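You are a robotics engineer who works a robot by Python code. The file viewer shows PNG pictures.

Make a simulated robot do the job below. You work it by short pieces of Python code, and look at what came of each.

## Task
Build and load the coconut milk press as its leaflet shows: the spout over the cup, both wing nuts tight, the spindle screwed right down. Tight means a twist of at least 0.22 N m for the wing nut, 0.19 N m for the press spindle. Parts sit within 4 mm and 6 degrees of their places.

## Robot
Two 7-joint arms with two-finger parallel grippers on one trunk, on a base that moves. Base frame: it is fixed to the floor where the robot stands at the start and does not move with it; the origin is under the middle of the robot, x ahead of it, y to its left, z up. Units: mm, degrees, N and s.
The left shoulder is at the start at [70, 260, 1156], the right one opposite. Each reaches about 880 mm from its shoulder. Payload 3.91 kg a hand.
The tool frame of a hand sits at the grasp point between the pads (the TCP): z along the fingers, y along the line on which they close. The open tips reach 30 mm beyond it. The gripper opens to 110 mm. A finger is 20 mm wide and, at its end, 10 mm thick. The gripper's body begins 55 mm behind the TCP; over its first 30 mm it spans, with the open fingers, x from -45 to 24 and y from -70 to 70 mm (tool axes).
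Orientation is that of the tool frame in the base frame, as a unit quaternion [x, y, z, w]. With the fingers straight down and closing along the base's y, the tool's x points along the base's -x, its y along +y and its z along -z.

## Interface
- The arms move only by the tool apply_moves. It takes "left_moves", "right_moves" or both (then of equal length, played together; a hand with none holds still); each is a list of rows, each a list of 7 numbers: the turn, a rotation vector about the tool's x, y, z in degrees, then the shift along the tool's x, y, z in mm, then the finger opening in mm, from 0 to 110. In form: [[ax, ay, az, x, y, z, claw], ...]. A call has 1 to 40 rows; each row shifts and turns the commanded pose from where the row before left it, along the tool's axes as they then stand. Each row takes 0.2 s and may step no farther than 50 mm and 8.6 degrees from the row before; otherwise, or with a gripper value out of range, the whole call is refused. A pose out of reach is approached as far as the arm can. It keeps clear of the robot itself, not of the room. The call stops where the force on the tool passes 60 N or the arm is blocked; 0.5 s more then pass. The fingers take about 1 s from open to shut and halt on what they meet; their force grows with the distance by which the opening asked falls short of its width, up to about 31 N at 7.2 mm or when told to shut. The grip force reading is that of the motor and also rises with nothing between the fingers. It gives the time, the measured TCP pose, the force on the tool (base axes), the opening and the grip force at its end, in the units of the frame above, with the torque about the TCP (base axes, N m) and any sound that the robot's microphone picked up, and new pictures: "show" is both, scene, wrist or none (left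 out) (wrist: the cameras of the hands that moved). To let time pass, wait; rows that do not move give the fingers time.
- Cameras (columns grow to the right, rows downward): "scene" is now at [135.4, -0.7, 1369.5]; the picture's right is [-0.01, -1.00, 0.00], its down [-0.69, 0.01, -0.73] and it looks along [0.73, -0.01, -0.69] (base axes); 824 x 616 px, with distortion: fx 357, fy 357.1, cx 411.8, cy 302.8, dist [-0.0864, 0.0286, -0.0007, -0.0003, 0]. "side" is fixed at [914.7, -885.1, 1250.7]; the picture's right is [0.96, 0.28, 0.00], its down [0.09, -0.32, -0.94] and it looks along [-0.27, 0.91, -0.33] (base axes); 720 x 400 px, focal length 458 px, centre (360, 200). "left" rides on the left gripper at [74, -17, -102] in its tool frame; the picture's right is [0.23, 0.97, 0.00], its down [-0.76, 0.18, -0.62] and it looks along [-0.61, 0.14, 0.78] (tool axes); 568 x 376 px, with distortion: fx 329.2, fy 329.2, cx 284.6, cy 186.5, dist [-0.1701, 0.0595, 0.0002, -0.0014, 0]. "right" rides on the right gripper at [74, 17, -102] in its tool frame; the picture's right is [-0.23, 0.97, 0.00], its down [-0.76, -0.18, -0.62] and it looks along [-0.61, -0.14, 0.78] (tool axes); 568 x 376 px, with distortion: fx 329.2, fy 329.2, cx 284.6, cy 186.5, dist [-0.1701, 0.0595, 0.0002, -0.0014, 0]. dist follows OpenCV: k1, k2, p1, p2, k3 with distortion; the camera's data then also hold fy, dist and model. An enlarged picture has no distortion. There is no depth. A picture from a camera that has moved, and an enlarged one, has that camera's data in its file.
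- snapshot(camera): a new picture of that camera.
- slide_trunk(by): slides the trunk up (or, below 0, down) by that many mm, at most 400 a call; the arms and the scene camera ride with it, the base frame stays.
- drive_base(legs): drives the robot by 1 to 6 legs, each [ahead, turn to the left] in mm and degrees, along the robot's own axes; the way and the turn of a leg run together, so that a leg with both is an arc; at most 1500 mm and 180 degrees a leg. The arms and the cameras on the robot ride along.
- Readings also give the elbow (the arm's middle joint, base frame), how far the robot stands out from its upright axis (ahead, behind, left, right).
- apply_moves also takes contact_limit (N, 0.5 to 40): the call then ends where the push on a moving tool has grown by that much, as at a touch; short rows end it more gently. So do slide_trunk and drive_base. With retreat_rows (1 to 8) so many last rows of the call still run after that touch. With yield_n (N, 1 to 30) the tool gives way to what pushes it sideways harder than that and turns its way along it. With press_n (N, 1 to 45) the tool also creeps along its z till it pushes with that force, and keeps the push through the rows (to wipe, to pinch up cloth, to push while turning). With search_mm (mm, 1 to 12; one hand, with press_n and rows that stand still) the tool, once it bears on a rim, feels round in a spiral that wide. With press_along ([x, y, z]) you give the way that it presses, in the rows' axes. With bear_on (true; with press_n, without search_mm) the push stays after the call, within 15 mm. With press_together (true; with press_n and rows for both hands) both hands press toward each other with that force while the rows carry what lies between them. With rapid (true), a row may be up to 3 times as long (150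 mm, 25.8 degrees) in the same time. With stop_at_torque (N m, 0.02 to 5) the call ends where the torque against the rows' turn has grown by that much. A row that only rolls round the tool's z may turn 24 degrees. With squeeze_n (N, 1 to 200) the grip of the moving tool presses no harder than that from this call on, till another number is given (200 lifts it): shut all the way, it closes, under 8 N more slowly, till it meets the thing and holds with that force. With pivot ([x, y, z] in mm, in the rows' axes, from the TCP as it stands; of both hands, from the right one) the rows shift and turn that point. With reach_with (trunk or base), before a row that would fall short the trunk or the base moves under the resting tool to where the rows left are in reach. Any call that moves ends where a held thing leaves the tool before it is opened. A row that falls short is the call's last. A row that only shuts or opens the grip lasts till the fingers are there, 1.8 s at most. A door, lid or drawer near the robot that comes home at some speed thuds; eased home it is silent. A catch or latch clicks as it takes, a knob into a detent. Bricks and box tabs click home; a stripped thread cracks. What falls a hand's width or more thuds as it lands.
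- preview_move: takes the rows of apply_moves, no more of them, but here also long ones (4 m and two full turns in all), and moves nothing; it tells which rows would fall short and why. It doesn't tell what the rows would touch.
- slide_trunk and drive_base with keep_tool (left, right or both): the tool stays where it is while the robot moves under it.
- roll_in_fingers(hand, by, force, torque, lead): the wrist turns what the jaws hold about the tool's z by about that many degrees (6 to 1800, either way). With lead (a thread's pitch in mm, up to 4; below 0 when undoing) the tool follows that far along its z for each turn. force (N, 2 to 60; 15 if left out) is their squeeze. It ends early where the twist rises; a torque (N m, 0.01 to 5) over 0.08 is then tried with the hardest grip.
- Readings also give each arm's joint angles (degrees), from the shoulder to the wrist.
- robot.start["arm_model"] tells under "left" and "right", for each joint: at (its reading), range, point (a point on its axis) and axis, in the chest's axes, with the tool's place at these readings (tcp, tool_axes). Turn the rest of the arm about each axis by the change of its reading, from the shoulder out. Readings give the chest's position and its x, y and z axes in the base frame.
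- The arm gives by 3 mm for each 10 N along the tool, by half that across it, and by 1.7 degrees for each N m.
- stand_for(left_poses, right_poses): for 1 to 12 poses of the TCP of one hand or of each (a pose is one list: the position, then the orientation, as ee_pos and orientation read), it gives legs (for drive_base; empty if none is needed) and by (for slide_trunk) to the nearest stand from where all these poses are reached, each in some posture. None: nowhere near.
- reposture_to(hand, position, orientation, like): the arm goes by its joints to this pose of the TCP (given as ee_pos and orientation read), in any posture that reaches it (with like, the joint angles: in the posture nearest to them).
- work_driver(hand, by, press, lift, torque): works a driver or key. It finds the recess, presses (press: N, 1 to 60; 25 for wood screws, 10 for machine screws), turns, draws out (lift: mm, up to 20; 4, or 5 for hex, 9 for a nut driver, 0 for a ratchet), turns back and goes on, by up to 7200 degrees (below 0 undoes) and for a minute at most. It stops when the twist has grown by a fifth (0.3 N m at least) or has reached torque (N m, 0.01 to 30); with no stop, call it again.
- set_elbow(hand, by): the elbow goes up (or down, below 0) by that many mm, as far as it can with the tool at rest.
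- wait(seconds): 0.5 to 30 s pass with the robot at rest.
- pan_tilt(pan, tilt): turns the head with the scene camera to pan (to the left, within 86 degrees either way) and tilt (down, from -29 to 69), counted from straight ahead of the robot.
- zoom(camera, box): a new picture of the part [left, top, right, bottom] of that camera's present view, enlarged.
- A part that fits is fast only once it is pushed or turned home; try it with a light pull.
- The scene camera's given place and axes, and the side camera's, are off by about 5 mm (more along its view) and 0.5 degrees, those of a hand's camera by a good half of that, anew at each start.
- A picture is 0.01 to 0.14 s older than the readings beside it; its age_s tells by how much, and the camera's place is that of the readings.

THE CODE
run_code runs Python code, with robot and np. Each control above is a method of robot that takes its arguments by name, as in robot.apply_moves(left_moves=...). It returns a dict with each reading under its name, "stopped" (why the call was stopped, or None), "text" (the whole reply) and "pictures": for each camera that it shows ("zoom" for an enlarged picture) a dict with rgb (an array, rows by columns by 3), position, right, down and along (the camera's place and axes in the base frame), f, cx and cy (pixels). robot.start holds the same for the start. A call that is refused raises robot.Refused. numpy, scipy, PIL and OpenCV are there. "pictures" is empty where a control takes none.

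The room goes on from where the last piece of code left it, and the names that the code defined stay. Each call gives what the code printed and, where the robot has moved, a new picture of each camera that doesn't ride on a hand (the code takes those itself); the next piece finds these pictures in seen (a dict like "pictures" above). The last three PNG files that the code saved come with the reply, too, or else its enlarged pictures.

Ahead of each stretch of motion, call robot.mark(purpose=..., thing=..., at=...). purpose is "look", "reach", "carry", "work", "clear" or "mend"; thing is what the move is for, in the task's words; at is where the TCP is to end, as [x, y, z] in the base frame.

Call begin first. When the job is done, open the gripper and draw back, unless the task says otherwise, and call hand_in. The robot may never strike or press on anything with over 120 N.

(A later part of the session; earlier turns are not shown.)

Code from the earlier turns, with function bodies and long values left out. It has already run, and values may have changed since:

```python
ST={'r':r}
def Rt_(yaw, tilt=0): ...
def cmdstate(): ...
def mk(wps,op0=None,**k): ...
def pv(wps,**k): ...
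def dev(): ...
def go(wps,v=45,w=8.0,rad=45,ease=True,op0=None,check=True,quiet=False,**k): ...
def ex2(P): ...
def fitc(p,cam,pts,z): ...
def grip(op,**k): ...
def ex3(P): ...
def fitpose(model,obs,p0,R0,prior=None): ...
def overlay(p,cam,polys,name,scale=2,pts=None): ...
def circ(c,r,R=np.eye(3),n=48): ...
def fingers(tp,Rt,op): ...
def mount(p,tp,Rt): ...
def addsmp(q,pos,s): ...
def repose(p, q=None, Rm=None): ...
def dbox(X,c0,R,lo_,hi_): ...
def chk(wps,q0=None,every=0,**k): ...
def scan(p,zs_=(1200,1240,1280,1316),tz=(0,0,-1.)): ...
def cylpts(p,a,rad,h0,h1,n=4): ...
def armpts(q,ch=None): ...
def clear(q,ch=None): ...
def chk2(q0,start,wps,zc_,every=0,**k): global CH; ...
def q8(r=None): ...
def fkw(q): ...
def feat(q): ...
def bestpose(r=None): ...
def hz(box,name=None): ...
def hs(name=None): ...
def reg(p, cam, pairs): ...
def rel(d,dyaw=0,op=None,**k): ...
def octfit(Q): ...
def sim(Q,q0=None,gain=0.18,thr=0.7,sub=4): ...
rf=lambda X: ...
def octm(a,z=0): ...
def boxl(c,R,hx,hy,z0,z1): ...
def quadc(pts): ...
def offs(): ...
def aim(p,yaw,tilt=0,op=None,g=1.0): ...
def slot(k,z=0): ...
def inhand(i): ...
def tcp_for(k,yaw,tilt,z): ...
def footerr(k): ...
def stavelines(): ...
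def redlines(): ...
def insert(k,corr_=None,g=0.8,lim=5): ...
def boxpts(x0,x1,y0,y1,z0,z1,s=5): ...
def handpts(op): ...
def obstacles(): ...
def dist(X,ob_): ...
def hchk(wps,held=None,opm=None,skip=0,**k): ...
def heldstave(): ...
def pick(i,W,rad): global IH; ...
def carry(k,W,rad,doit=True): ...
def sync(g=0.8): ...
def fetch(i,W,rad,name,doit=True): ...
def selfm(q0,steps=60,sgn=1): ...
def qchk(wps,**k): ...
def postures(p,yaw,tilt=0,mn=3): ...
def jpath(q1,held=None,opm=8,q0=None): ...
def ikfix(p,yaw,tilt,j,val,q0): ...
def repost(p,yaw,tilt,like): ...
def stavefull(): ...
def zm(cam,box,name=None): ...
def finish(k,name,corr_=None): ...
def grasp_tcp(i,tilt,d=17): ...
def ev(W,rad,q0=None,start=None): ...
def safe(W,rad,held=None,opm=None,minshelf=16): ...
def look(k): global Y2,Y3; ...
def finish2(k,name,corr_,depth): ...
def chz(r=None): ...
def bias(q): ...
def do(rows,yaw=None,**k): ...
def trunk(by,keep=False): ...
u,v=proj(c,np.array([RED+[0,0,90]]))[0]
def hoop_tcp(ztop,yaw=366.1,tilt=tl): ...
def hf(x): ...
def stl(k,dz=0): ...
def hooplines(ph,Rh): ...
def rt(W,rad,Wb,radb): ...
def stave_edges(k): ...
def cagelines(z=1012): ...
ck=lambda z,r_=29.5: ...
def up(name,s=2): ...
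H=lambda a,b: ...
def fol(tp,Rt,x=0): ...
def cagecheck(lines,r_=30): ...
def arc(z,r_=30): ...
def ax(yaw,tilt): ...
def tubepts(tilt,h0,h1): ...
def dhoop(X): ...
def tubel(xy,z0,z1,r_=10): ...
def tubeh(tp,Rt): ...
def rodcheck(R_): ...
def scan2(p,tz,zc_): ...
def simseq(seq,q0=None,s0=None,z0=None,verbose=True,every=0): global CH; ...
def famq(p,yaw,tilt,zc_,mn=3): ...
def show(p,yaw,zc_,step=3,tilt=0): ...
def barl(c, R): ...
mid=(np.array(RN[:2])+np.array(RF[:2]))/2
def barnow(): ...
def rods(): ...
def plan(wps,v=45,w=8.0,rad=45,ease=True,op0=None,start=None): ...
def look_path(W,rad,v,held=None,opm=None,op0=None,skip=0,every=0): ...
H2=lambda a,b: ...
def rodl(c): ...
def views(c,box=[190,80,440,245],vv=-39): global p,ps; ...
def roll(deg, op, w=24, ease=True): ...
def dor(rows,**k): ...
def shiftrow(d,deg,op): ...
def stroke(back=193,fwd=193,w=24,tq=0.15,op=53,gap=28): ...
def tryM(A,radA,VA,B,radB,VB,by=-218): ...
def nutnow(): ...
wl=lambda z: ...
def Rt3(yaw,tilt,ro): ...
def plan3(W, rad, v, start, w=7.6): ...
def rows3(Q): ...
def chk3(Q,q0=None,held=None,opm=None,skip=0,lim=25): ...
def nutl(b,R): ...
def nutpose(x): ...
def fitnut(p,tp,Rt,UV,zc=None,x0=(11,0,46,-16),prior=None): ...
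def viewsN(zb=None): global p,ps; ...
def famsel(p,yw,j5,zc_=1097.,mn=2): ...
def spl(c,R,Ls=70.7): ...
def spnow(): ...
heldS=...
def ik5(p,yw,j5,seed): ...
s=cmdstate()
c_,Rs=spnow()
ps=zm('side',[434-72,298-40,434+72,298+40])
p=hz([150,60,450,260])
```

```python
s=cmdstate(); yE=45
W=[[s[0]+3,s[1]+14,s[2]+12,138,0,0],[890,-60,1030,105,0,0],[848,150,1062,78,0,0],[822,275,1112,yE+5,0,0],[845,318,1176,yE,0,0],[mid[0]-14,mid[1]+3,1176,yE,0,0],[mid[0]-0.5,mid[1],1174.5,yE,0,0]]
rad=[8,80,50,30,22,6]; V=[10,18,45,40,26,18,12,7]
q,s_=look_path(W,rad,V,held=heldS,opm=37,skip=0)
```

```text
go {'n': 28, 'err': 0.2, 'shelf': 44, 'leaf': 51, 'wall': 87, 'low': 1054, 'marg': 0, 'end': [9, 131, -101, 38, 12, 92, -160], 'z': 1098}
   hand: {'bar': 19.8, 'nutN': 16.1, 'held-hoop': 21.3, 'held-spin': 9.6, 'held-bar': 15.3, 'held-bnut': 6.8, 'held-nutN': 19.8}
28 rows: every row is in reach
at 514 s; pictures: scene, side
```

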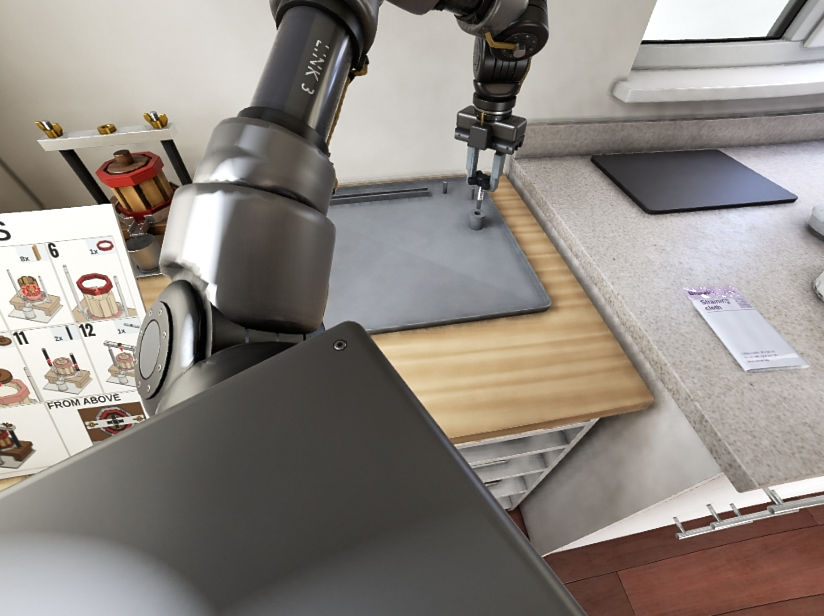

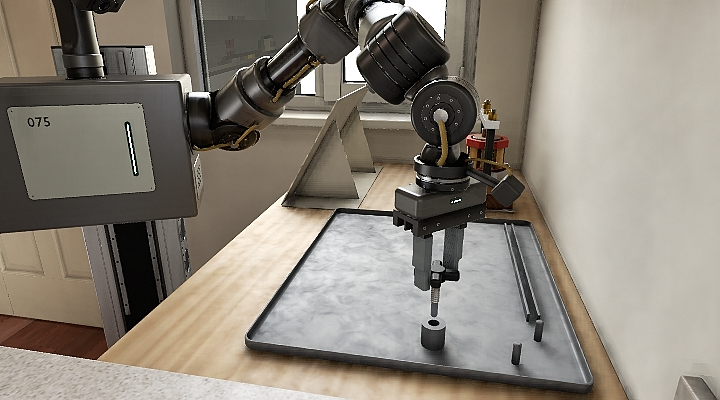

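```python
W=[[s[0]+3,s[1]+14,s[2]+12,138,0,0],[890,-60,1030,105,0,0],[846,150,1064,80,0,0],[820,272,1120,yE+7,0,0],[845,318,1177,yE,0,0],[mid[0]-14,mid[1]+3,1176,yE,0,0],[mid[0]-0.5,mid[1],1174.5,yE,0,0]]
V=[10,18,45,32,22,16,12,7]
q,s_=look_path(W,rad,V,held=heldS,opm=37,skip=0)
res,_,_,_=simseq([('go',W,rad,dict(v=V))],verbose=False)
if res[0]['err']<2 and res[0]['shelf']>30:
    r=go(W,v=V,rad=rad)
    print({k:int(x) for k,x in clear(r['left_joint angles']).items()})
    c_,Rs=spnow(); tip=c_-71*Rs[:,2]; print(c_,tip,mid)
    bn=[circ(np.r_[mid,1085.5],13,np.eye(3)),circ(np.r_[mid,1085.5],7.5,np.eye(3))]
    p=hz([200,40,380,160]); p['rgb']=np.clip((p['rgb']/255.)**0.8*255,0,255).astype(np.uint8); overlay(p,'left',bn+[circ(tip+[0,0,2],4.6,Rs)],'a.png',2)
    ps=zm('side',[u-27,v-42,u+27,v-12]); overlay(ps,'side',bn+[circ(tip+[2.1,0,2],4.6,Rs)],'b.png',2)
```

```text
go {'n': 30, 'err': 0.2, 'shelf': 38, 'leaf': 51, 'wall': 87, 'low': 1054, 'marg': 0, 'end': [9, 131, -101, 38, 12, 92, -160], 'z': 1098}
   hand: {'bar': 21.7, 'nutN': 18.0, 'held-spin': 9.6, 'held-bar': 15.3, 'held-bnut': 6.8, 'held-nutN': 22.0}
30 rows: row 21 (row 21: joint 2, 7 at its end; short by 13.0 mm and 4.0 degrees
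Traceback (most recent call last):
  File "code287", line 6, in <module>
    r=go(W,v=V,rad=rad)
  File "code35", line 34, in go
    if 'every row is in reach' not in t: raise RuntimeError(t)
                                         ^^^^^^^^^^^^^^^^^^^^^
RuntimeError: left hand would fall short: row 21 (row 21: joint 2, 7 at its end (1 is at the shoulder); short by 13.0 mm and 4.0 degrees; another posture of the arm reaches the last pose; with reach_with the robot looks for a place from which the rows are in reach)
at 514 s; pictures: scene, side
```

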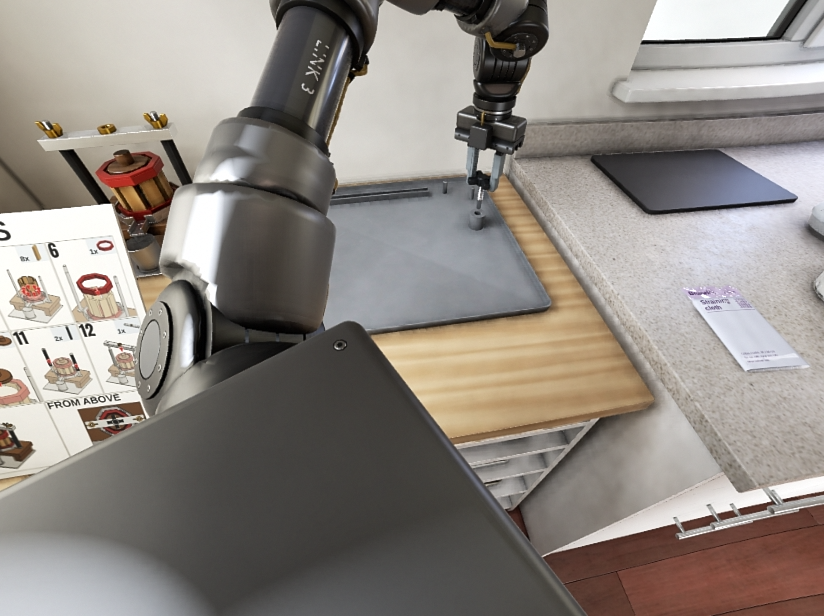

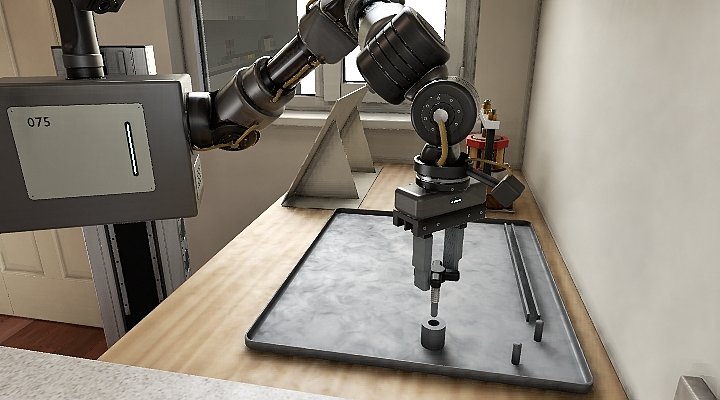

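```python
out=[]
for yb in (95,85):
  for m3,y3 in (((828,280,1118),72),((828,280,1118),64),((832,270,1118),68),((826,295,1122),62)):
    for m4,y4 in (((850,325,1175),52),((852,315,1176),50)):
        W=[[s[0]+3,s[1]+14,s[2]+12,138,0,0],[892,-60,1030,112,0,0],[848,150,1060,yb,0,0],[*m3,y3,0,0],[*m4,y4,0,0],[mid[0]-14,mid[1]+4,1176,yE+1,0,0],[mid[0]-0.5,mid[1],1174.5,yE,0,0]]
        Q=plan(W,rad=rad,v=V,start=s); qs=sim(Q); cl=[clear(q) for q in qs]
        print(yb,m3,y3,m4,'j2max %.1f j7min %.1f'%(qs[:,1].max(),qs[:,6].min()),'joint',np.round(np.min((147-qs[:,1])*4+(qs[:,6]+172)),1),'shelf',int(min(min(c['shelf'],c['bracket']) for c in cl)),pv(W,rad=rad,v=V)[:60])
```

```text
95 (828, 280, 1118) 72 (850, 325, 1175) j2max 143.7 j7min -172.0 joint 15.9 shelf 31 31 rows: every row is in reach
95 (828, 280, 1118) 72 (852, 315, 1176) j2max 143.7 j7min -172.0 joint 15.6 shelf 30 30 rows: every row is in reach
95 (828, 280, 1118) 64 (850, 325, 1175) j2max 144.1 j7min -172.0 joint 11.5 shelf 35 31 rows: every row is in reach
95 (828, 280, 1118) 64 (852, 315, 1176) j2max 144.2 j7min -172.0 joint 11.4 shelf 33 30 rows: every row is in reach
95 (832, 270, 1118) 68 (850, 325, 1175) j2max 143.7 j7min -172.0 joint 13.6 shelf 29 30 rows: every row is in reach
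95 (832, 270, 1118) 68 (852, 315, 1176) j2max 143.7 j7min -172.0 joint 13.0 shelf 28 30 rows: every row is in reach
95 (826, 295, 1122) 62 (850, 325, 1175) j2max 143.9 j7min -172.0 joint 12.5 shelf 37 31 rows: every row is in reach
95 (826, 295, 1122) 62 (852, 315, 1176) j2max 143.9 j7min -172.0 joint 12.3 shelf 37 30 rows: every row is in reach
85 (828, 280, 1118) 72 (850, 325, 1175) j2max 143.7 j7min -172.0 joint 15.1 shelf 32 31 rows: every row is in reach
85 (828, 280, 1118) 72 (852, 315, 1176) j2max 143.7 j7min -172.0 joint 14.8 shelf 30 30 rows: every row is in reach
85 (828, 280, 1118) 64 (850, 325, 1175) j2max 144.3 j7min -172.0 joint 10.7 shelf 35 31 rows: every row is in reach
85 (828, 280, 1118) 64 (852, 315, 1176) j2max 144.3 j7min -172.0 joint 10.8 shelf 33 30 rows: every row is in reach
85 (832, 270, 1118) 68 (850, 325, 1175) j2max 143.8 j7min -172.0 joint 12.9 shelf 29 30 rows: every row is in reach
85 (832, 270, 1118) 68 (852, 315, 1176) j2max 143.9 j7min -172.0 joint 12.5 shelf 28 30 rows: every row is in reach
85 (826, 295, 1122) 62 (850, 325, 1175) j2max 144.2 j7min -172.0 joint 11.3 shelf 38 31 rows: every row is in reach
85 (826, 295, 1122) 62 (852, 315, 1176) j2max 144.1 j7min -172.0 joint 11.6 shelf 38 30 rows: every row is in reach
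at 514 s; pictures: scene, side
```

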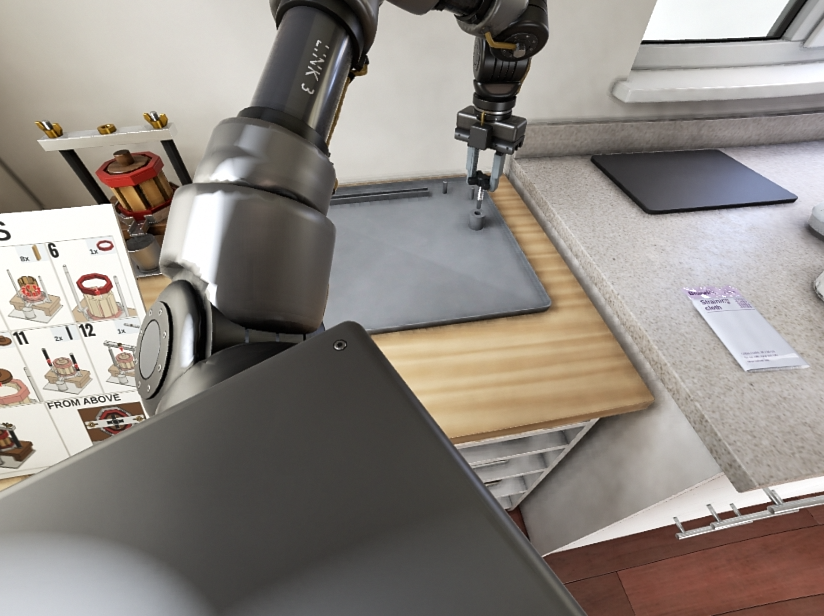

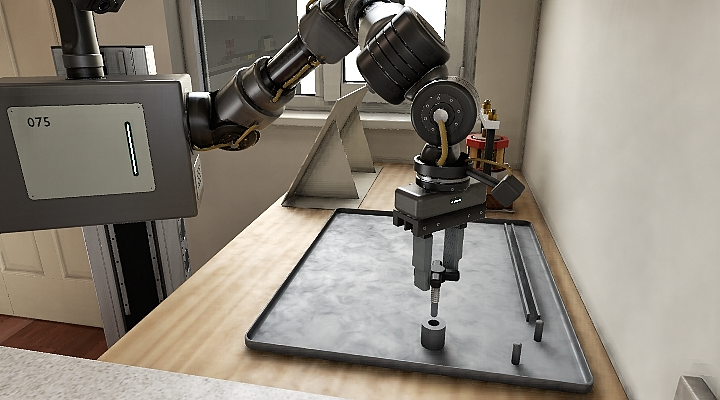

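```python
W=[[s[0]+3,s[1]+14,s[2]+12,138,0,0],[890,-60,1030,110,0,0],[843,150,1060,88,0,0],[823,293,1122,63,0,0],[848,320,1177,51,0,0],[mid[0]-14,mid[1]+4,1176,yE+1,0,0],[mid[0]-0.5,mid[1],1174.5,yE,0,0]]
q,s_=look_path(W,rad,V,held=heldS,opm=37,skip=0)
r=go(W,v=V,rad=rad)
print({k:int(x) for k,x in clear(r['left_joint angles']).items()})
c_,Rs=spnow(); tip=c_-71*Rs[:,2]; print(c_,tip,mid)
bn=[circ(np.r_[mid,1085.5],13,np.eye(3)),circ(np.r_[mid,1085.5],7.5,np.eye(3))]
p=hz([200,40,380,160]); p['rgb']=np.clip((p['rgb']/255.)**0.8*255,0,255).astype(np.uint8); overlay(p,'left',bn+[circ(tip+[0,0,2],4.6,Rs)],'a.png',2)
ps=zm('side',[u-27,v-42,u+27,v-12]); overlay(ps,'side',bn+[circ(tip+[2.1,0,2],4.6,Rs)],'b.png',2)
```

```text
go {'n': 31, 'err': 0.1, 'shelf': 37, 'leaf': 52, 'wall': 85, 'low': 1054, 'marg': 2, 'end': [8, 131, -100, 39, 8, 92, -164], 'z': 1098}
   hand: {'bar': 21.3, 'nutN': 15.8, 'held-hoop': 20.1, 'held-spin': 9.6, 'held-bar': 15.3, 'held-bnut': 6.8, 'held-nutN': 21.1}
31 rows: every row is in reach
stop: None | tcp [ 896.8  298.6 1174.9] yaw 44.92 tilt 0.06 roll 0.15 open 36.9 grip 29.5 F [0.4, -0.4, 0.1] M [0.02, 0.01, 0.03]
   q [8.5, 130.8, -100.5, 37.6, 11.7, 92.8, -160.5] elbow [640.8, 126.4, 1319.6] chest z 1097.5 t 521.0
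   >> left joints allow a turn about the tool's z of: [30.0, -330.0]
   meas-cmd [-0.33 -0.39  0.4 ] [0.06, 0.15, -0.08] right [156.9, -520.3, 1146.3]
{'shelf': 46, 'bracket': 52, 'leaflet': 50, 'wall': 85}
[ 897.37  298.92 1163.6 ] [ 897.2   298.97 1092.6 ] [897.63 298.99]
at 521 s; pictures: scene, side, a.png, b.png
```

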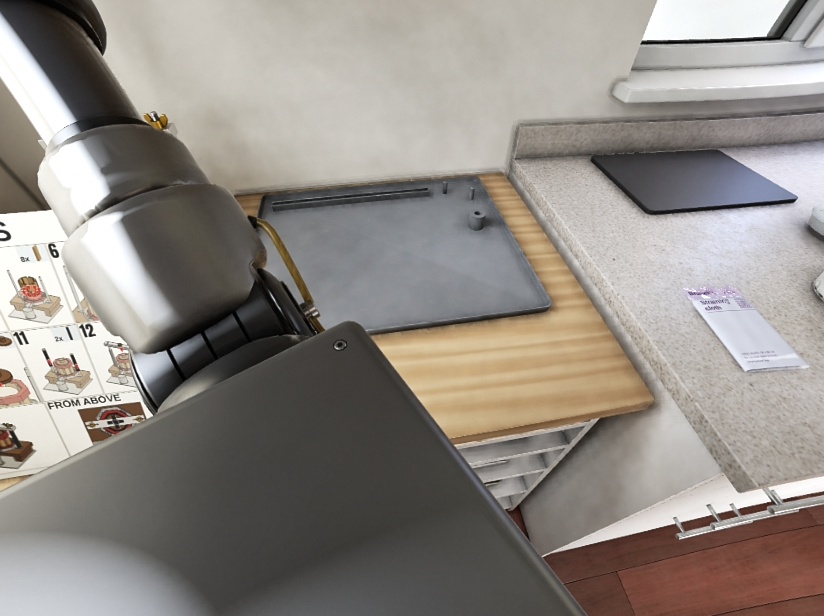

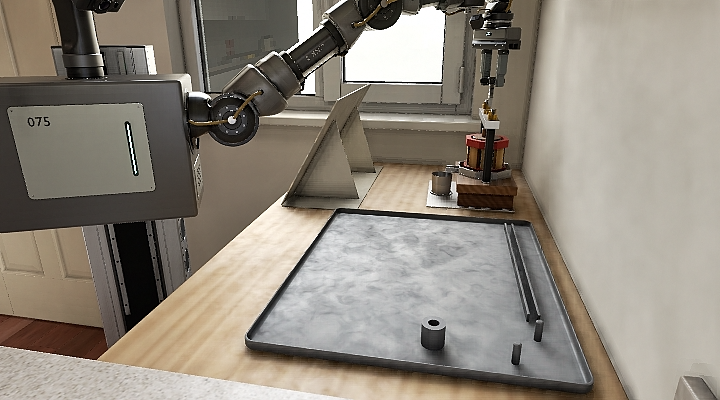

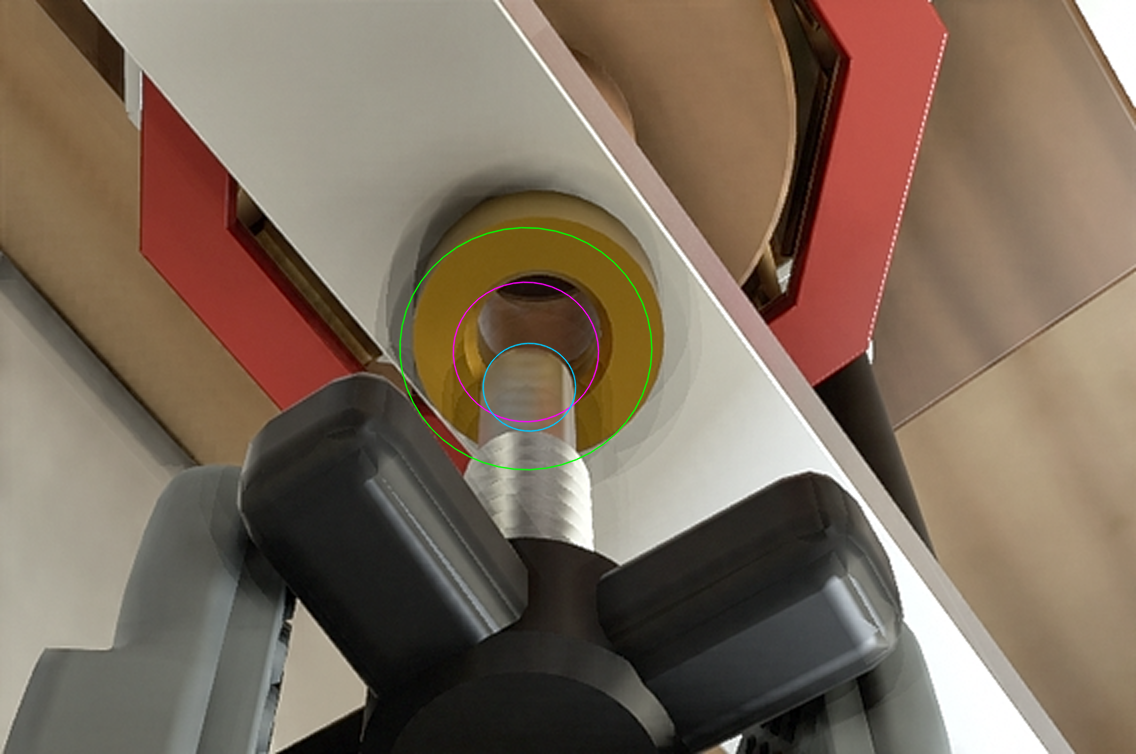

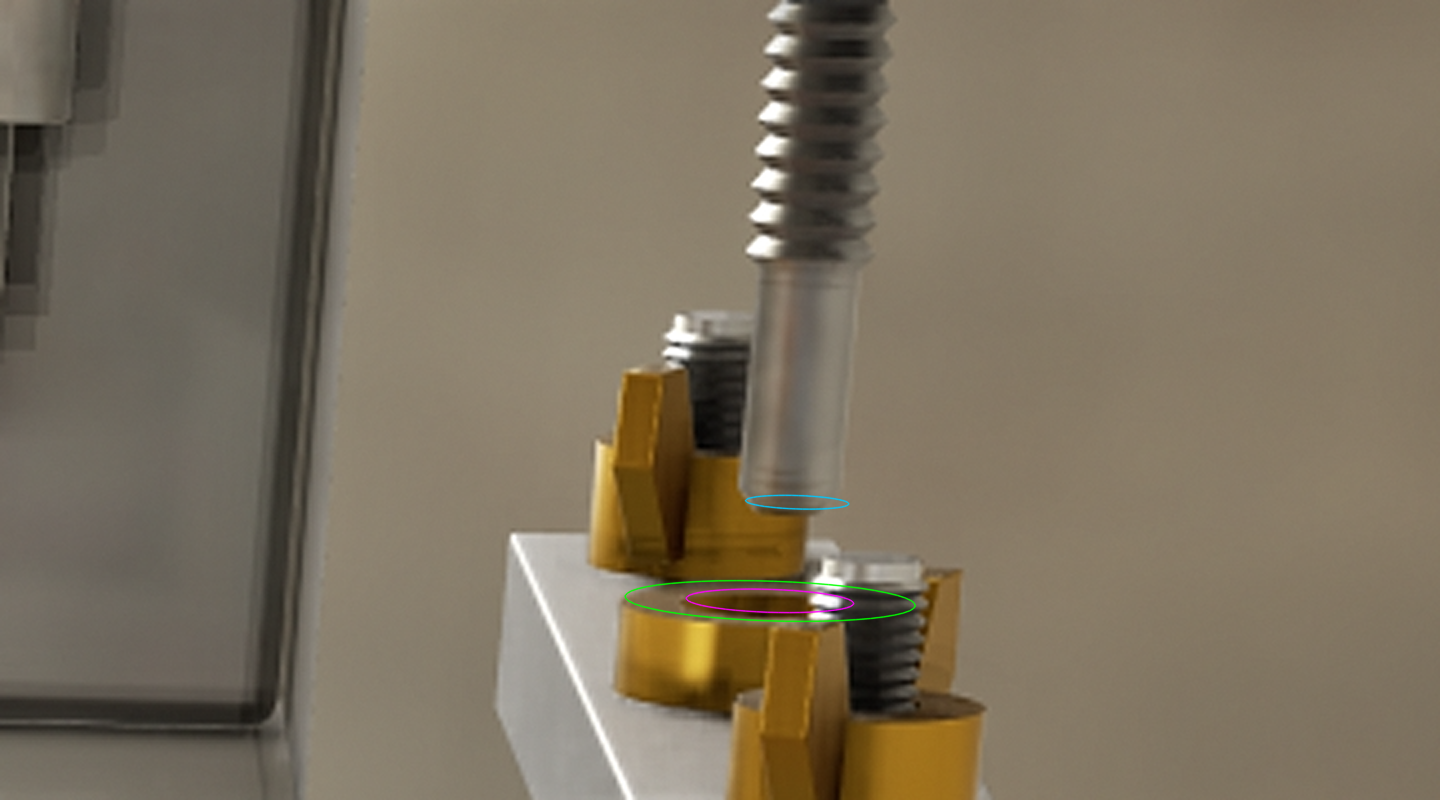

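```python
W=[rel([-1.35,0,-5]),rel([-1.35,0,-46])]
r=go(W,v=3.5,rad=2,ease=False,contact_limit=3.0)
c_,Rs=spnow(); tip=c_-71*Rs[:,2]; print(c_,tip)
def viewsS():
    global p,ps
    tp,Rt=bestpose()
    p=hz([150,60,450,260]); p['rgb']=np.clip((p['rgb']/255.)**0.7*255,0,255).astype(np.uint8); overlay(p,'left',spl(*spnow())[:1]+spl(*spnow())[2:],'a.png',2)
    ps=zm('side',[u-54,v-42,u+54,v+18]); overlay(ps,'side',[np.array([[mid[0]-30,mid[1],z],[mid[0]-20,mid[1],z]]) for z in range(1030,1150,10)],'b.png',2)
viewsS()
```

```text
stop: stopped in row 14 (left hand): the force on the tool changed by as much as was asked; the commanded pose now lies on the row's line, as far along as the tool got | tcp [ 896.2  299.2 1134.5] yaw 44.82 tilt 0.21 roll 0.09 open 37.1 grip 30.2 F [-1.4, -0.7, -1.1] M [-0.04, -0.02, 0.04]
   q [9.2, 130.7, -104.9, 44.4, 26.1, 85.4, -149.1] elbow [640.0, 131.6, 1317.7] chest z 1098.2 t 524.3
   >> left joints allow a turn about the tool's z of: [50.0, -330.0]
   >> stopped in row 14 (left hand): the force on the tool changed by as much as was asked; the commanded pose now lies on the row's line, as far along as the tool got
   meas-cmd [0.42 0.21 0.  ] [-0.09, 0.21, -0.18] right [157.1, -520.0, 1146.5]
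[ 895.81  299.03 1123.11] [ 895.54  298.96 1052.11]
at 524 s; pictures: scene, side, a.png, b.png
```

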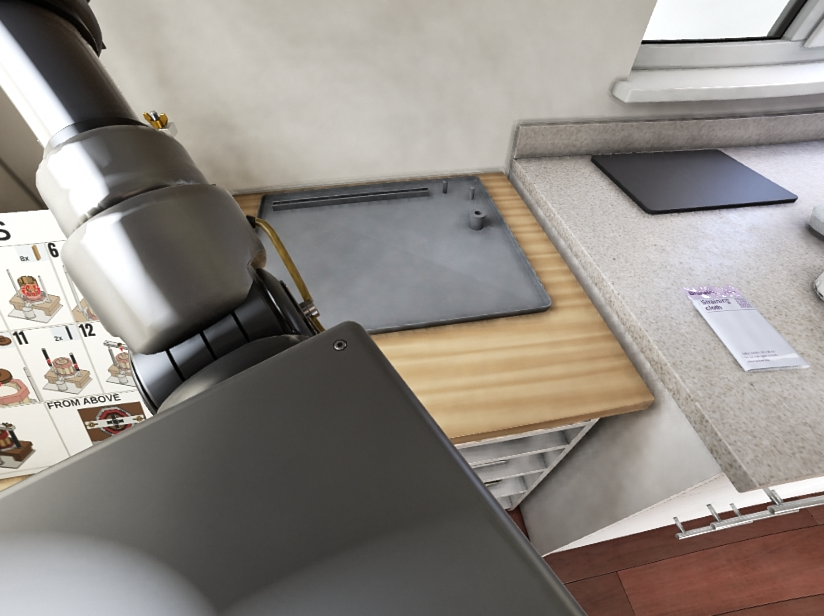

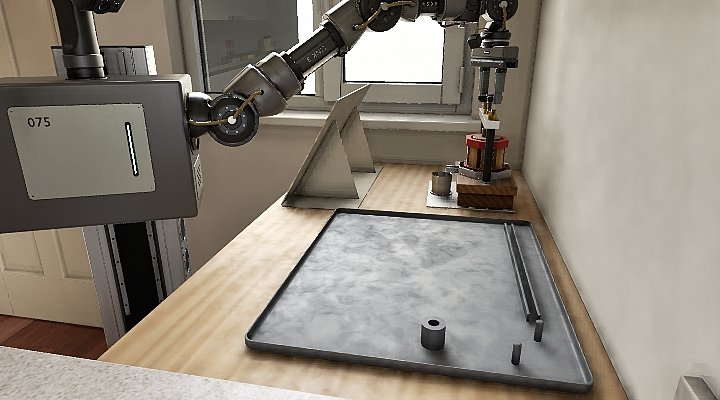

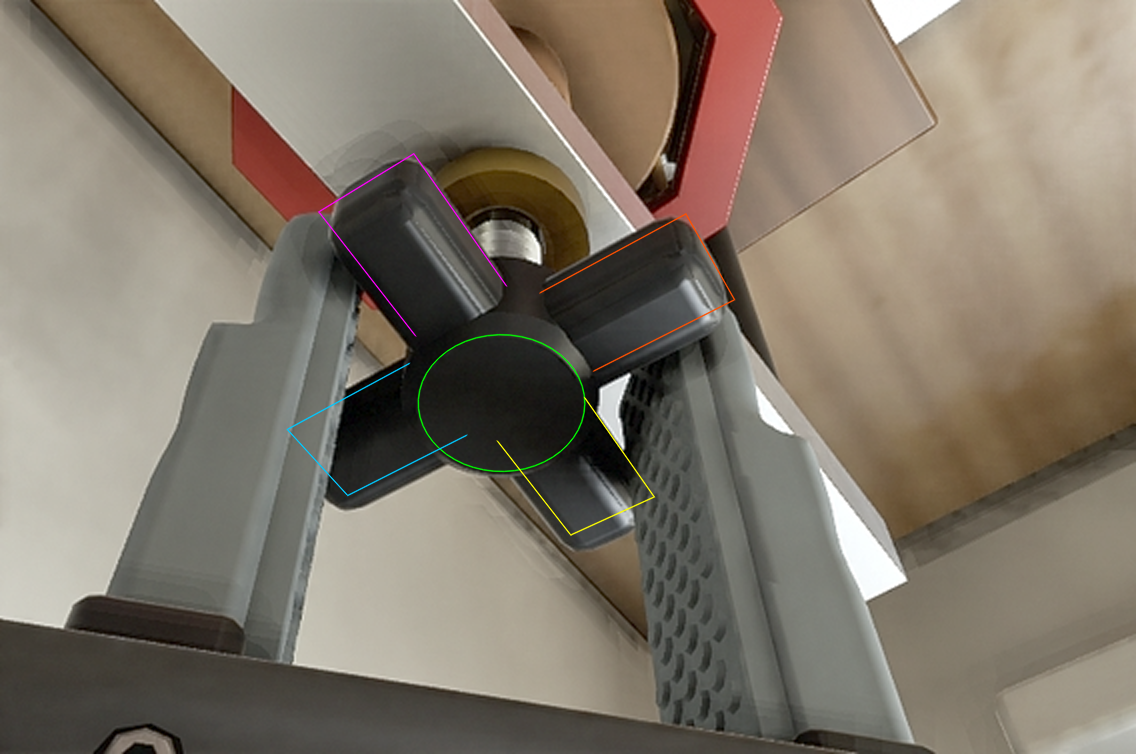

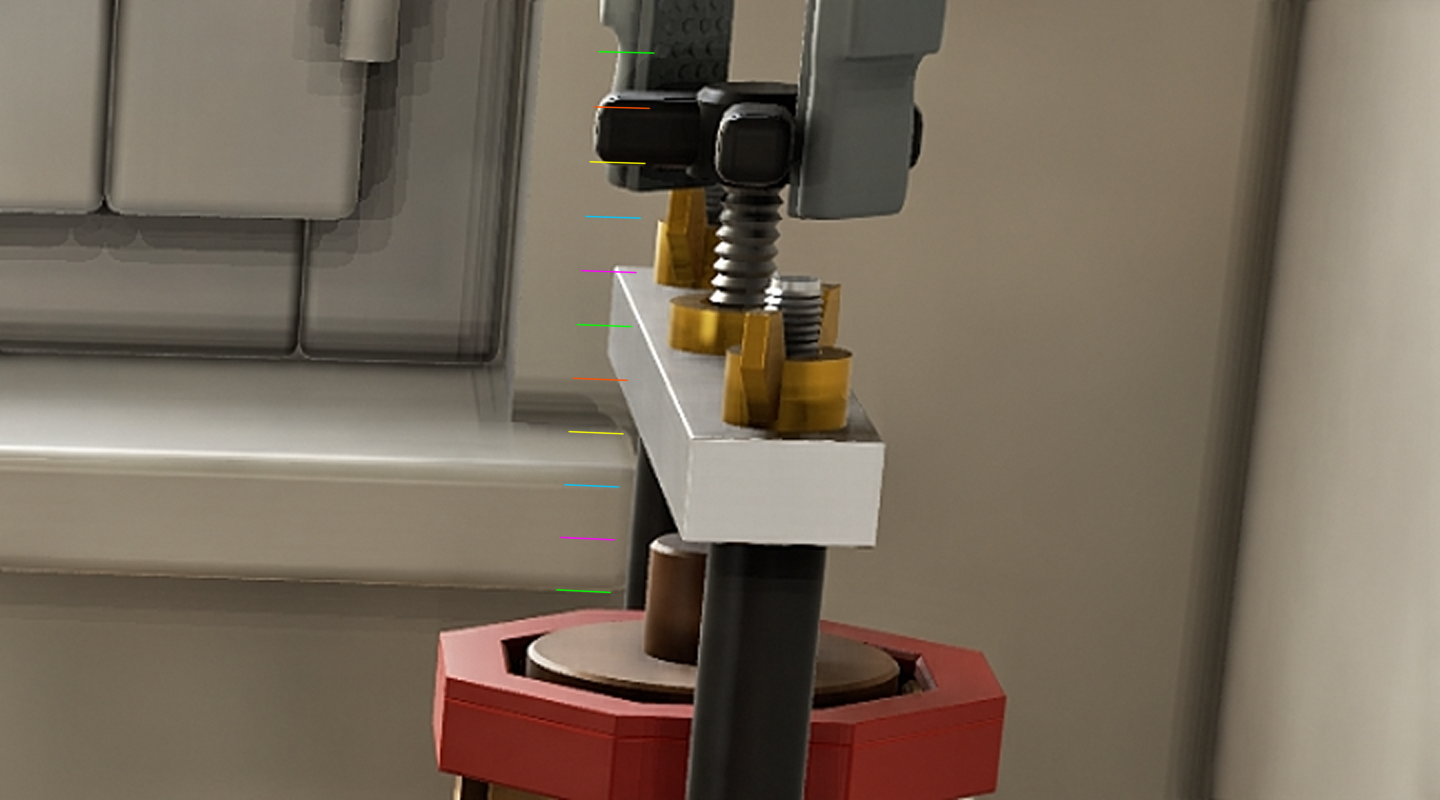

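```python
s=cmdstate(); print(s,offs())
for y1 in (225,315):
    print(y1)
    c0=s[:3]
    simseq([('go',[[*c0,y1,0,68]],1),('go',[[*c0,45,0,46]],1),('go',[[*(c0-[0,0,2]),231,0,68]],1),('go',[[*(c0-[0,0,2]),45,0,46]],1),('go',[[*(c0-[0,0,11]),231,0,68]],1),('go',[[*(c0-[0,0,11]),45,0,46]],1)],s0=[*c0,45,0,68])
```

```text
[ 895.78  298.99 1134.5    45.      0.      0.  ] [ 0.16  0.2  -0.2 ]
225
go {'n': 24, 'err': 0.0, 'shelf': 36, 'leaf': 49, 'wall': 83, 'low': 1052, 'marg': 14, 'end': [0, 125, -91, 34, -50, 92, -36], 'z': 1097}
go {'n': 24, 'err': 0.0, 'shelf': 36, 'leaf': 46, 'wall': 83, 'low': 1052, 'marg': 14, 'end': [10, 130, -106, 43, 33, 86, -143], 'z': 1097}
go {'n': 25, 'err': 0.0, 'shelf': 37, 'leaf': 47, 'wall': 83, 'low': 1052, 'marg': 14, 'end': [0, 125, -91, 36, -48, 90, -28], 'z': 1097}
go {'n': 25, 'err': 0.0, 'shelf': 37, 'leaf': 44, 'wall': 83, 'low': 1053, 'marg': 14, 'end': [11, 129, -107, 42, 37, 86, -139], 'z': 1097}
go {'n': 25, 'err': 0.0, 'shelf': 42, 'leaf': 45, 'wall': 83, 'low': 1053, 'marg': 14, 'end': [2, 127, -89, 39, -46, 86, -25], 'z': 1097}
go {'n': 25, 'err': 0.0, 'shelf': 43, 'leaf': 44, 'wall': 83, 'low': 1053, 'marg': 14, 'end': [11, 129, -108, 43, 39, 84, -138], 'z': 1097}
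315
go {'n': 36, 'err': 0.0, 'shelf': 36, 'leaf': 43, 'wall': 83, 'low': 1051, 'marg': 14, 'end': [-2, 122, -93, 29, -55, 96, 48], 'z': 1097}
go {'n': 36, 'err': 0.0, 'shelf': 36, 'leaf': 24, 'wall': 83, 'low': 1051, 'marg': 14, 'end': [19, 125, -108, 30, 54, 95, -122], 'z': 1097}
go {'n': 25, 'err': 0.0, 'shelf': 40, 'leaf': 27, 'wall': 83, 'low': 1052, 'marg': 14, 'end': [4, 130, -92, 45, -28, 85, -9], 'z': 1097}
go {'n': 25, 'err': 0.0, 'shelf': 41, 'leaf': 28, 'wall': 83, 'low': 1052, 'marg': 14, 'end': [17, 126, -109, 32, 52, 92, -124], 'z': 1097}
go {'n': 25, 'err': 0.0, 'shelf': 45, 'leaf': 30, 'wall': 83, 'low': 1052, 'marg': 14, 'end': [5, 130, -91, 46, -30, 83, -10], 'z': 1097}
go {'n': 25, 'err': 0.0, 'shelf': 46, 'leaf': 30, 'wall': 83, 'low': 1052, 'marg': 14, 'end': [16, 126, -110, 35, 52, 89, -125], 'z': 1097}
at 524 s; pictures: none, as the robot has not moved
```

```python
robot.mark(purpose='work',thing='press spindle',at=[float(mid[0]),float(mid[1]),1122.])
ST['cmd']=(ST['cmd'][0],Rt_(45,0)); 
def htop():
    # height of the handle's top, from the side camera
    ps=zm('side',[u-27,v-42,u+27,v-12]); return ps
r=dor([[0,0,0,0,0,0,68],[0,0,-8,0,0,1.0,68]]+roll(-172,68)+[[0,0,0,0,0,0,46]])
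ok=not r['stopped'] and abs(r['left_opening']-46)<1.5 and np.abs(r['left_contact_force']).max()<3
ps0=zm('side',[u-27,v-42,u+27,v-12],'c.png')
if ok: r=dor(roll(170,46,w=18),stop_at_torque=0.15)
print({k:int(x) for k,x in clear(r['left_joint angles']).items()})
viewsS()
```

```text
stop: None | tcp [ 895.9  298.5 1133.8] yaw 224.9 open 45.9 grip 0.2 F [-0.1, 0.7, 0.2] M [-0.03, 0.01, 0.0] q [-1, 124, -91, 32, -52, 92, -38] t 528.1 []
stop: None | tcp [ 895.6  299.1 1133.7] yaw 54.9 open 46.1 grip 0.4 F [-1.4, -0.5, 0.0] M [0.01, 0.02, 0.0] q [9, 131, -105, 45, 25, 85, -140] t 530.8 []
{'shelf': 75, 'bracket': 79, 'leaflet': 49, 'wall': 91}
at 531 s; pictures: scene, side, c.png, a.png, b.png
```

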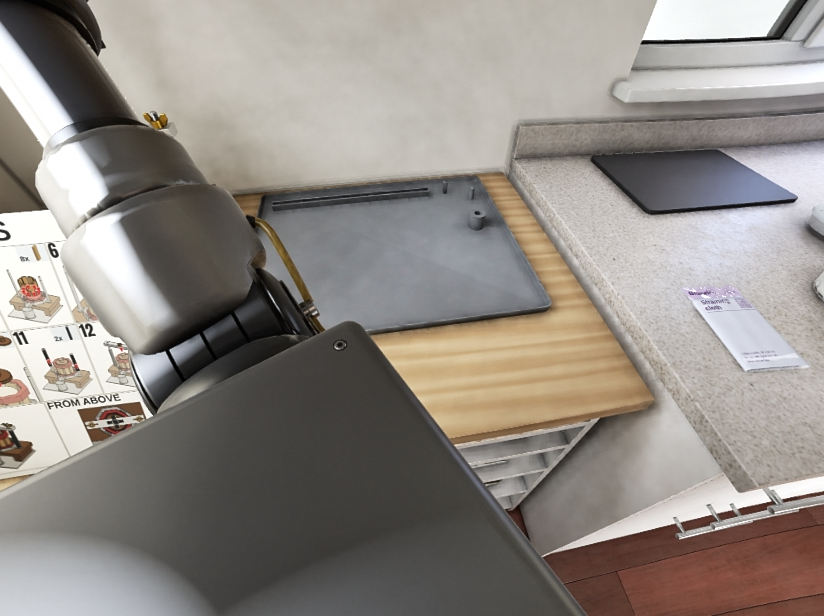

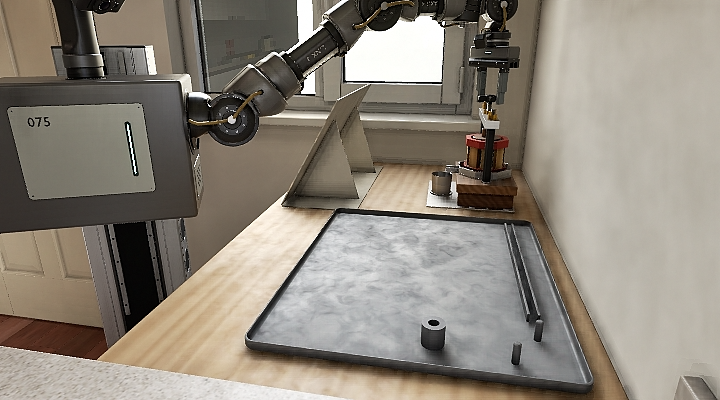

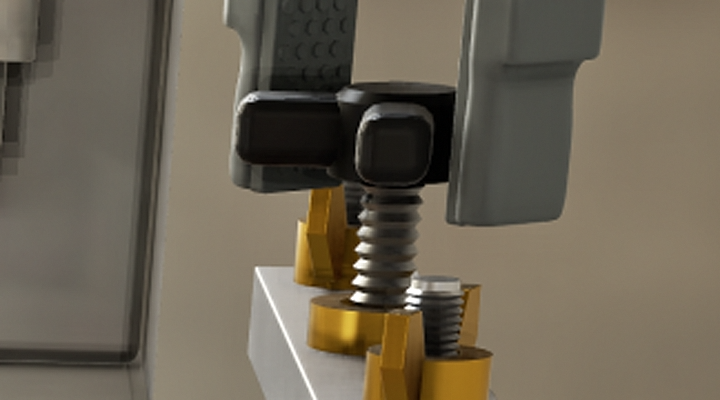

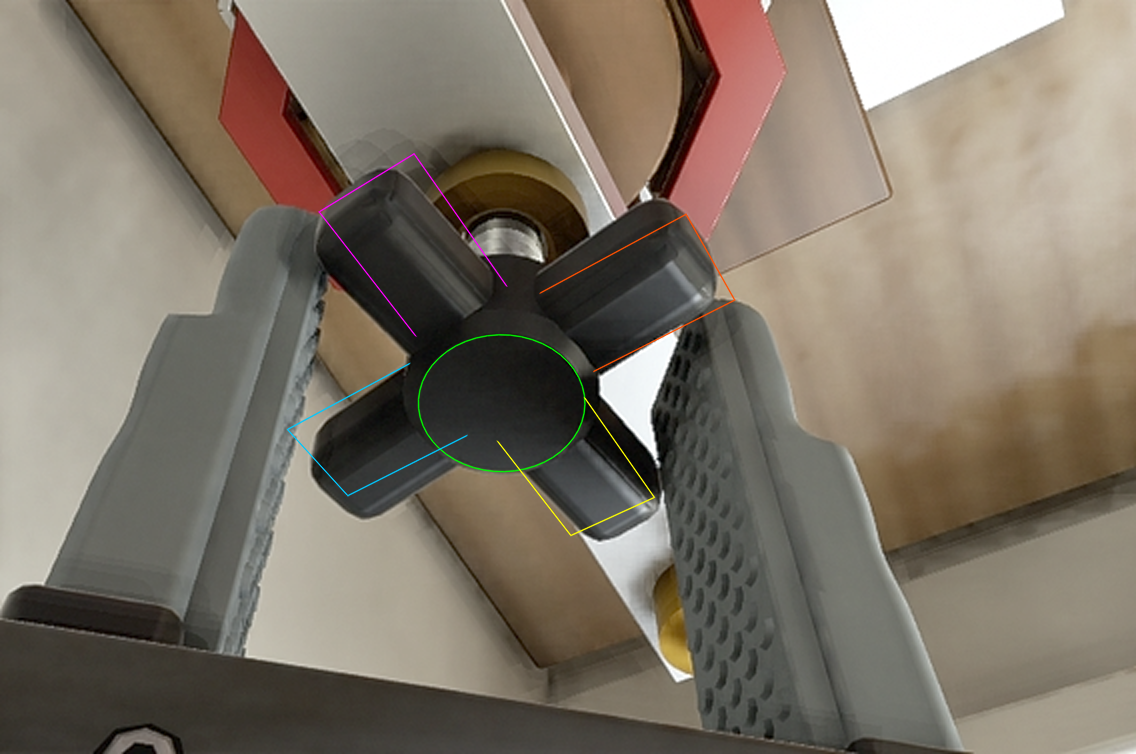

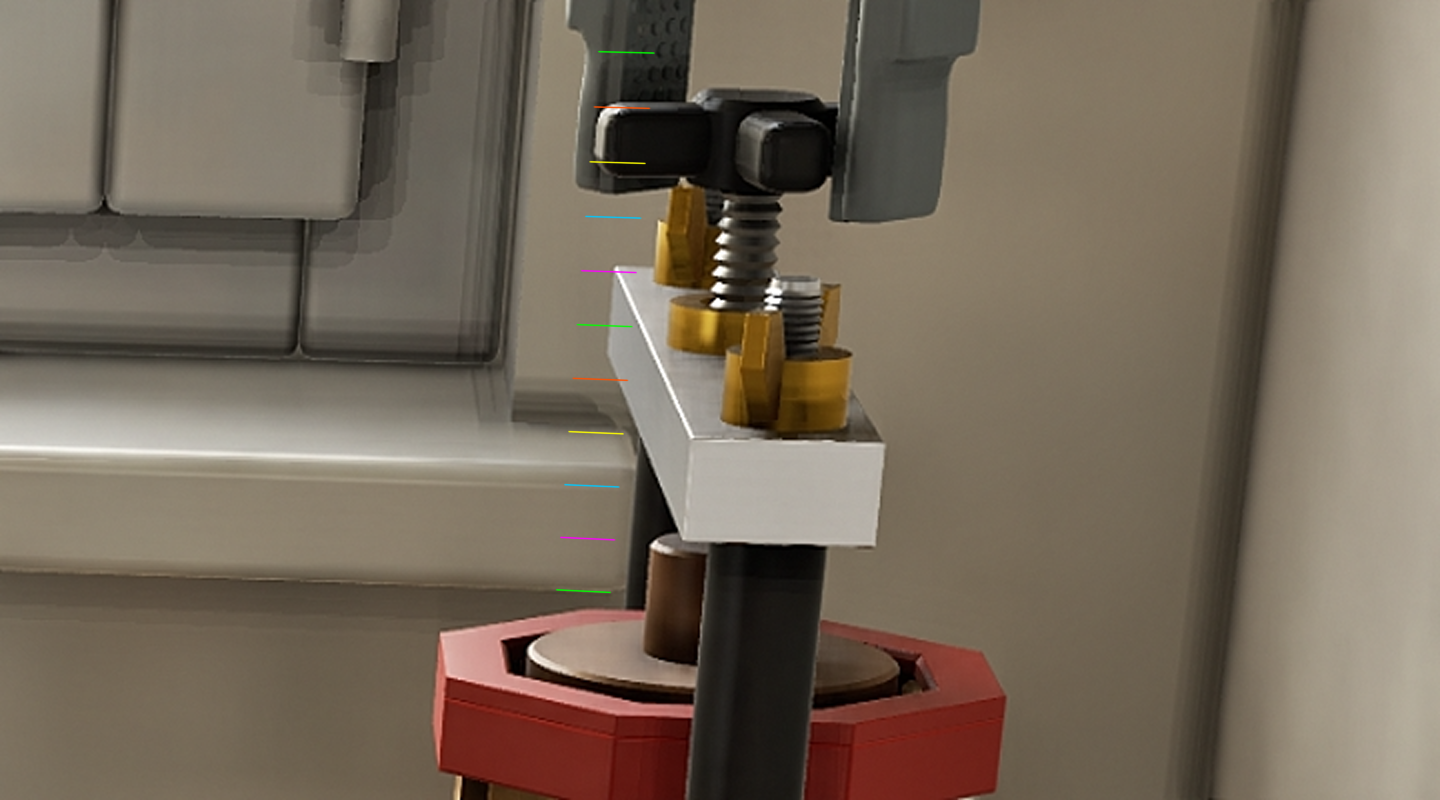

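```python
import inspect
print(cmdstate() if callable(cmdstate) else cmdstate)
viewsS()
```

```text
[ 895.78  298.99 1133.5    55.      0.     46.  ]
at 531 s; pictures: a.png, b.png
```

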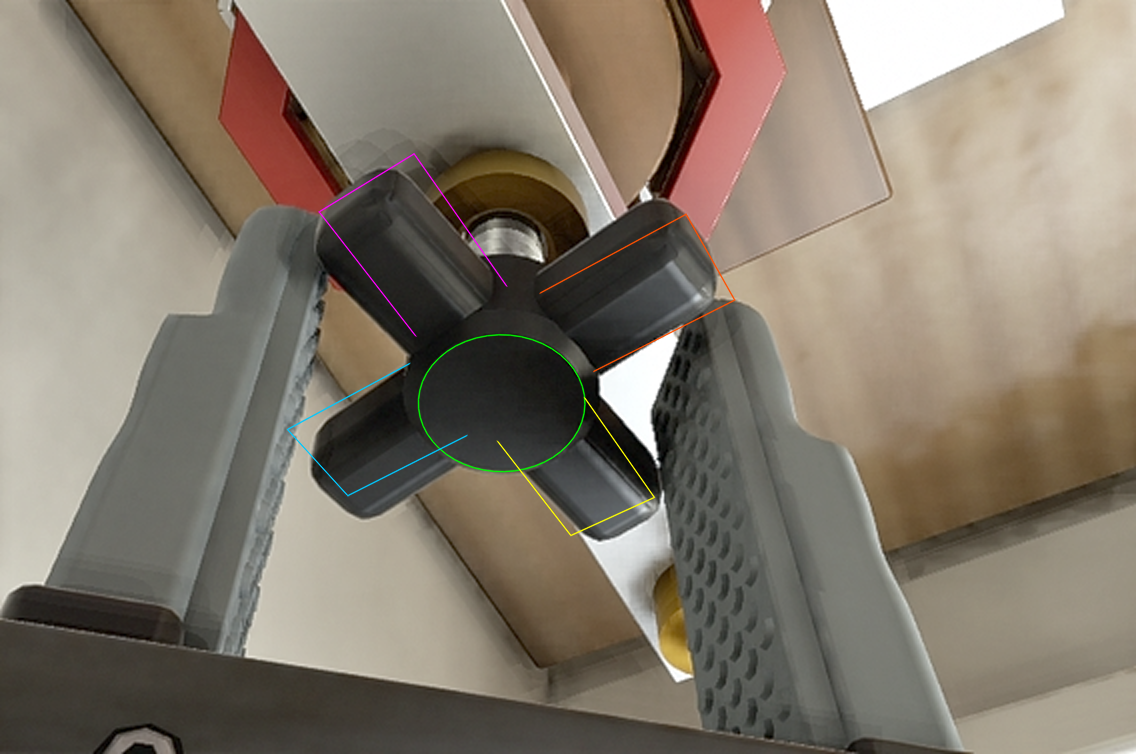

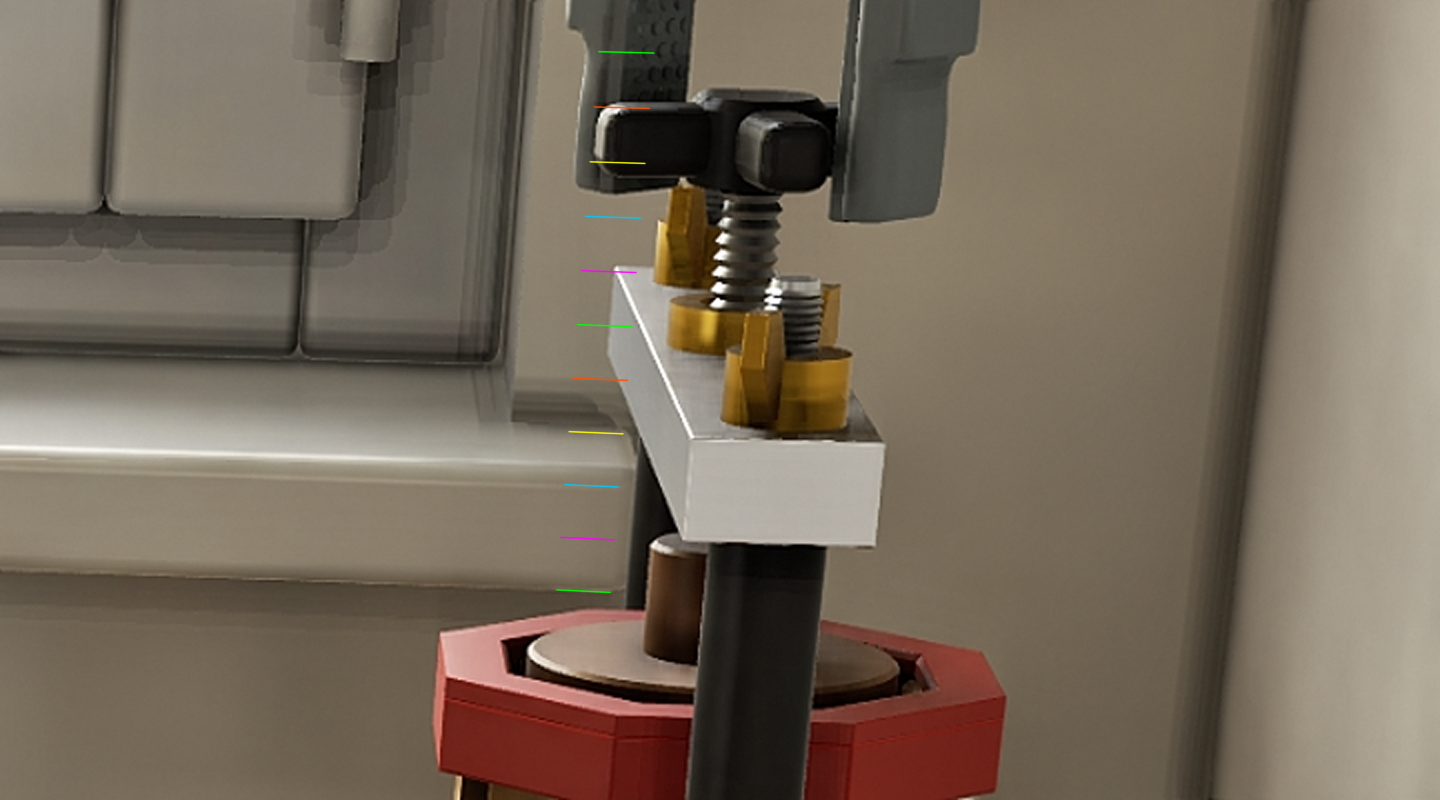

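```python
def spstroke(dz=1.5):
    r=dor([[0,0,0,0,0,0,68],[0,0,-8,0,0,dz,68]]+roll(-178.3,68)+[[0,0,0,0,0,0,46]])
    assert r['stopped'] is None and abs(r['left_opening']-46)<1.5 and np.linalg.norm(r['left_contact_force'])<3
    r=dor(roll(186.3,46,w=24),stop_at_torque=0.15)
    return r
robot.mark(purpose="work",thing="press spindle",at=[895.8,299,1132])
r=spstroke()
viewsS()
```

```text
stop: None | tcp [ 896.6  298.8 1131.7] yaw 240.9 open 45.7 grip 0.1 F [0.1, 0.3, 0.7] M [-0.01, 0.01, 0.02] q [-2, 122, -93, 28, -56, 96, -26] t 534.8 []
stop: None | tcp [ 896.3  299.1 1132.7] yaw 54.8 open 46.1 grip 0.8 F [-1.9, -0.1, 0.5] M [0.0, 0.05, 0.02] q [8, 131, -104, 46, 21, 84, -144] t 537.1 []
at 537 s; pictures: scene, side, a.png, b.png
```

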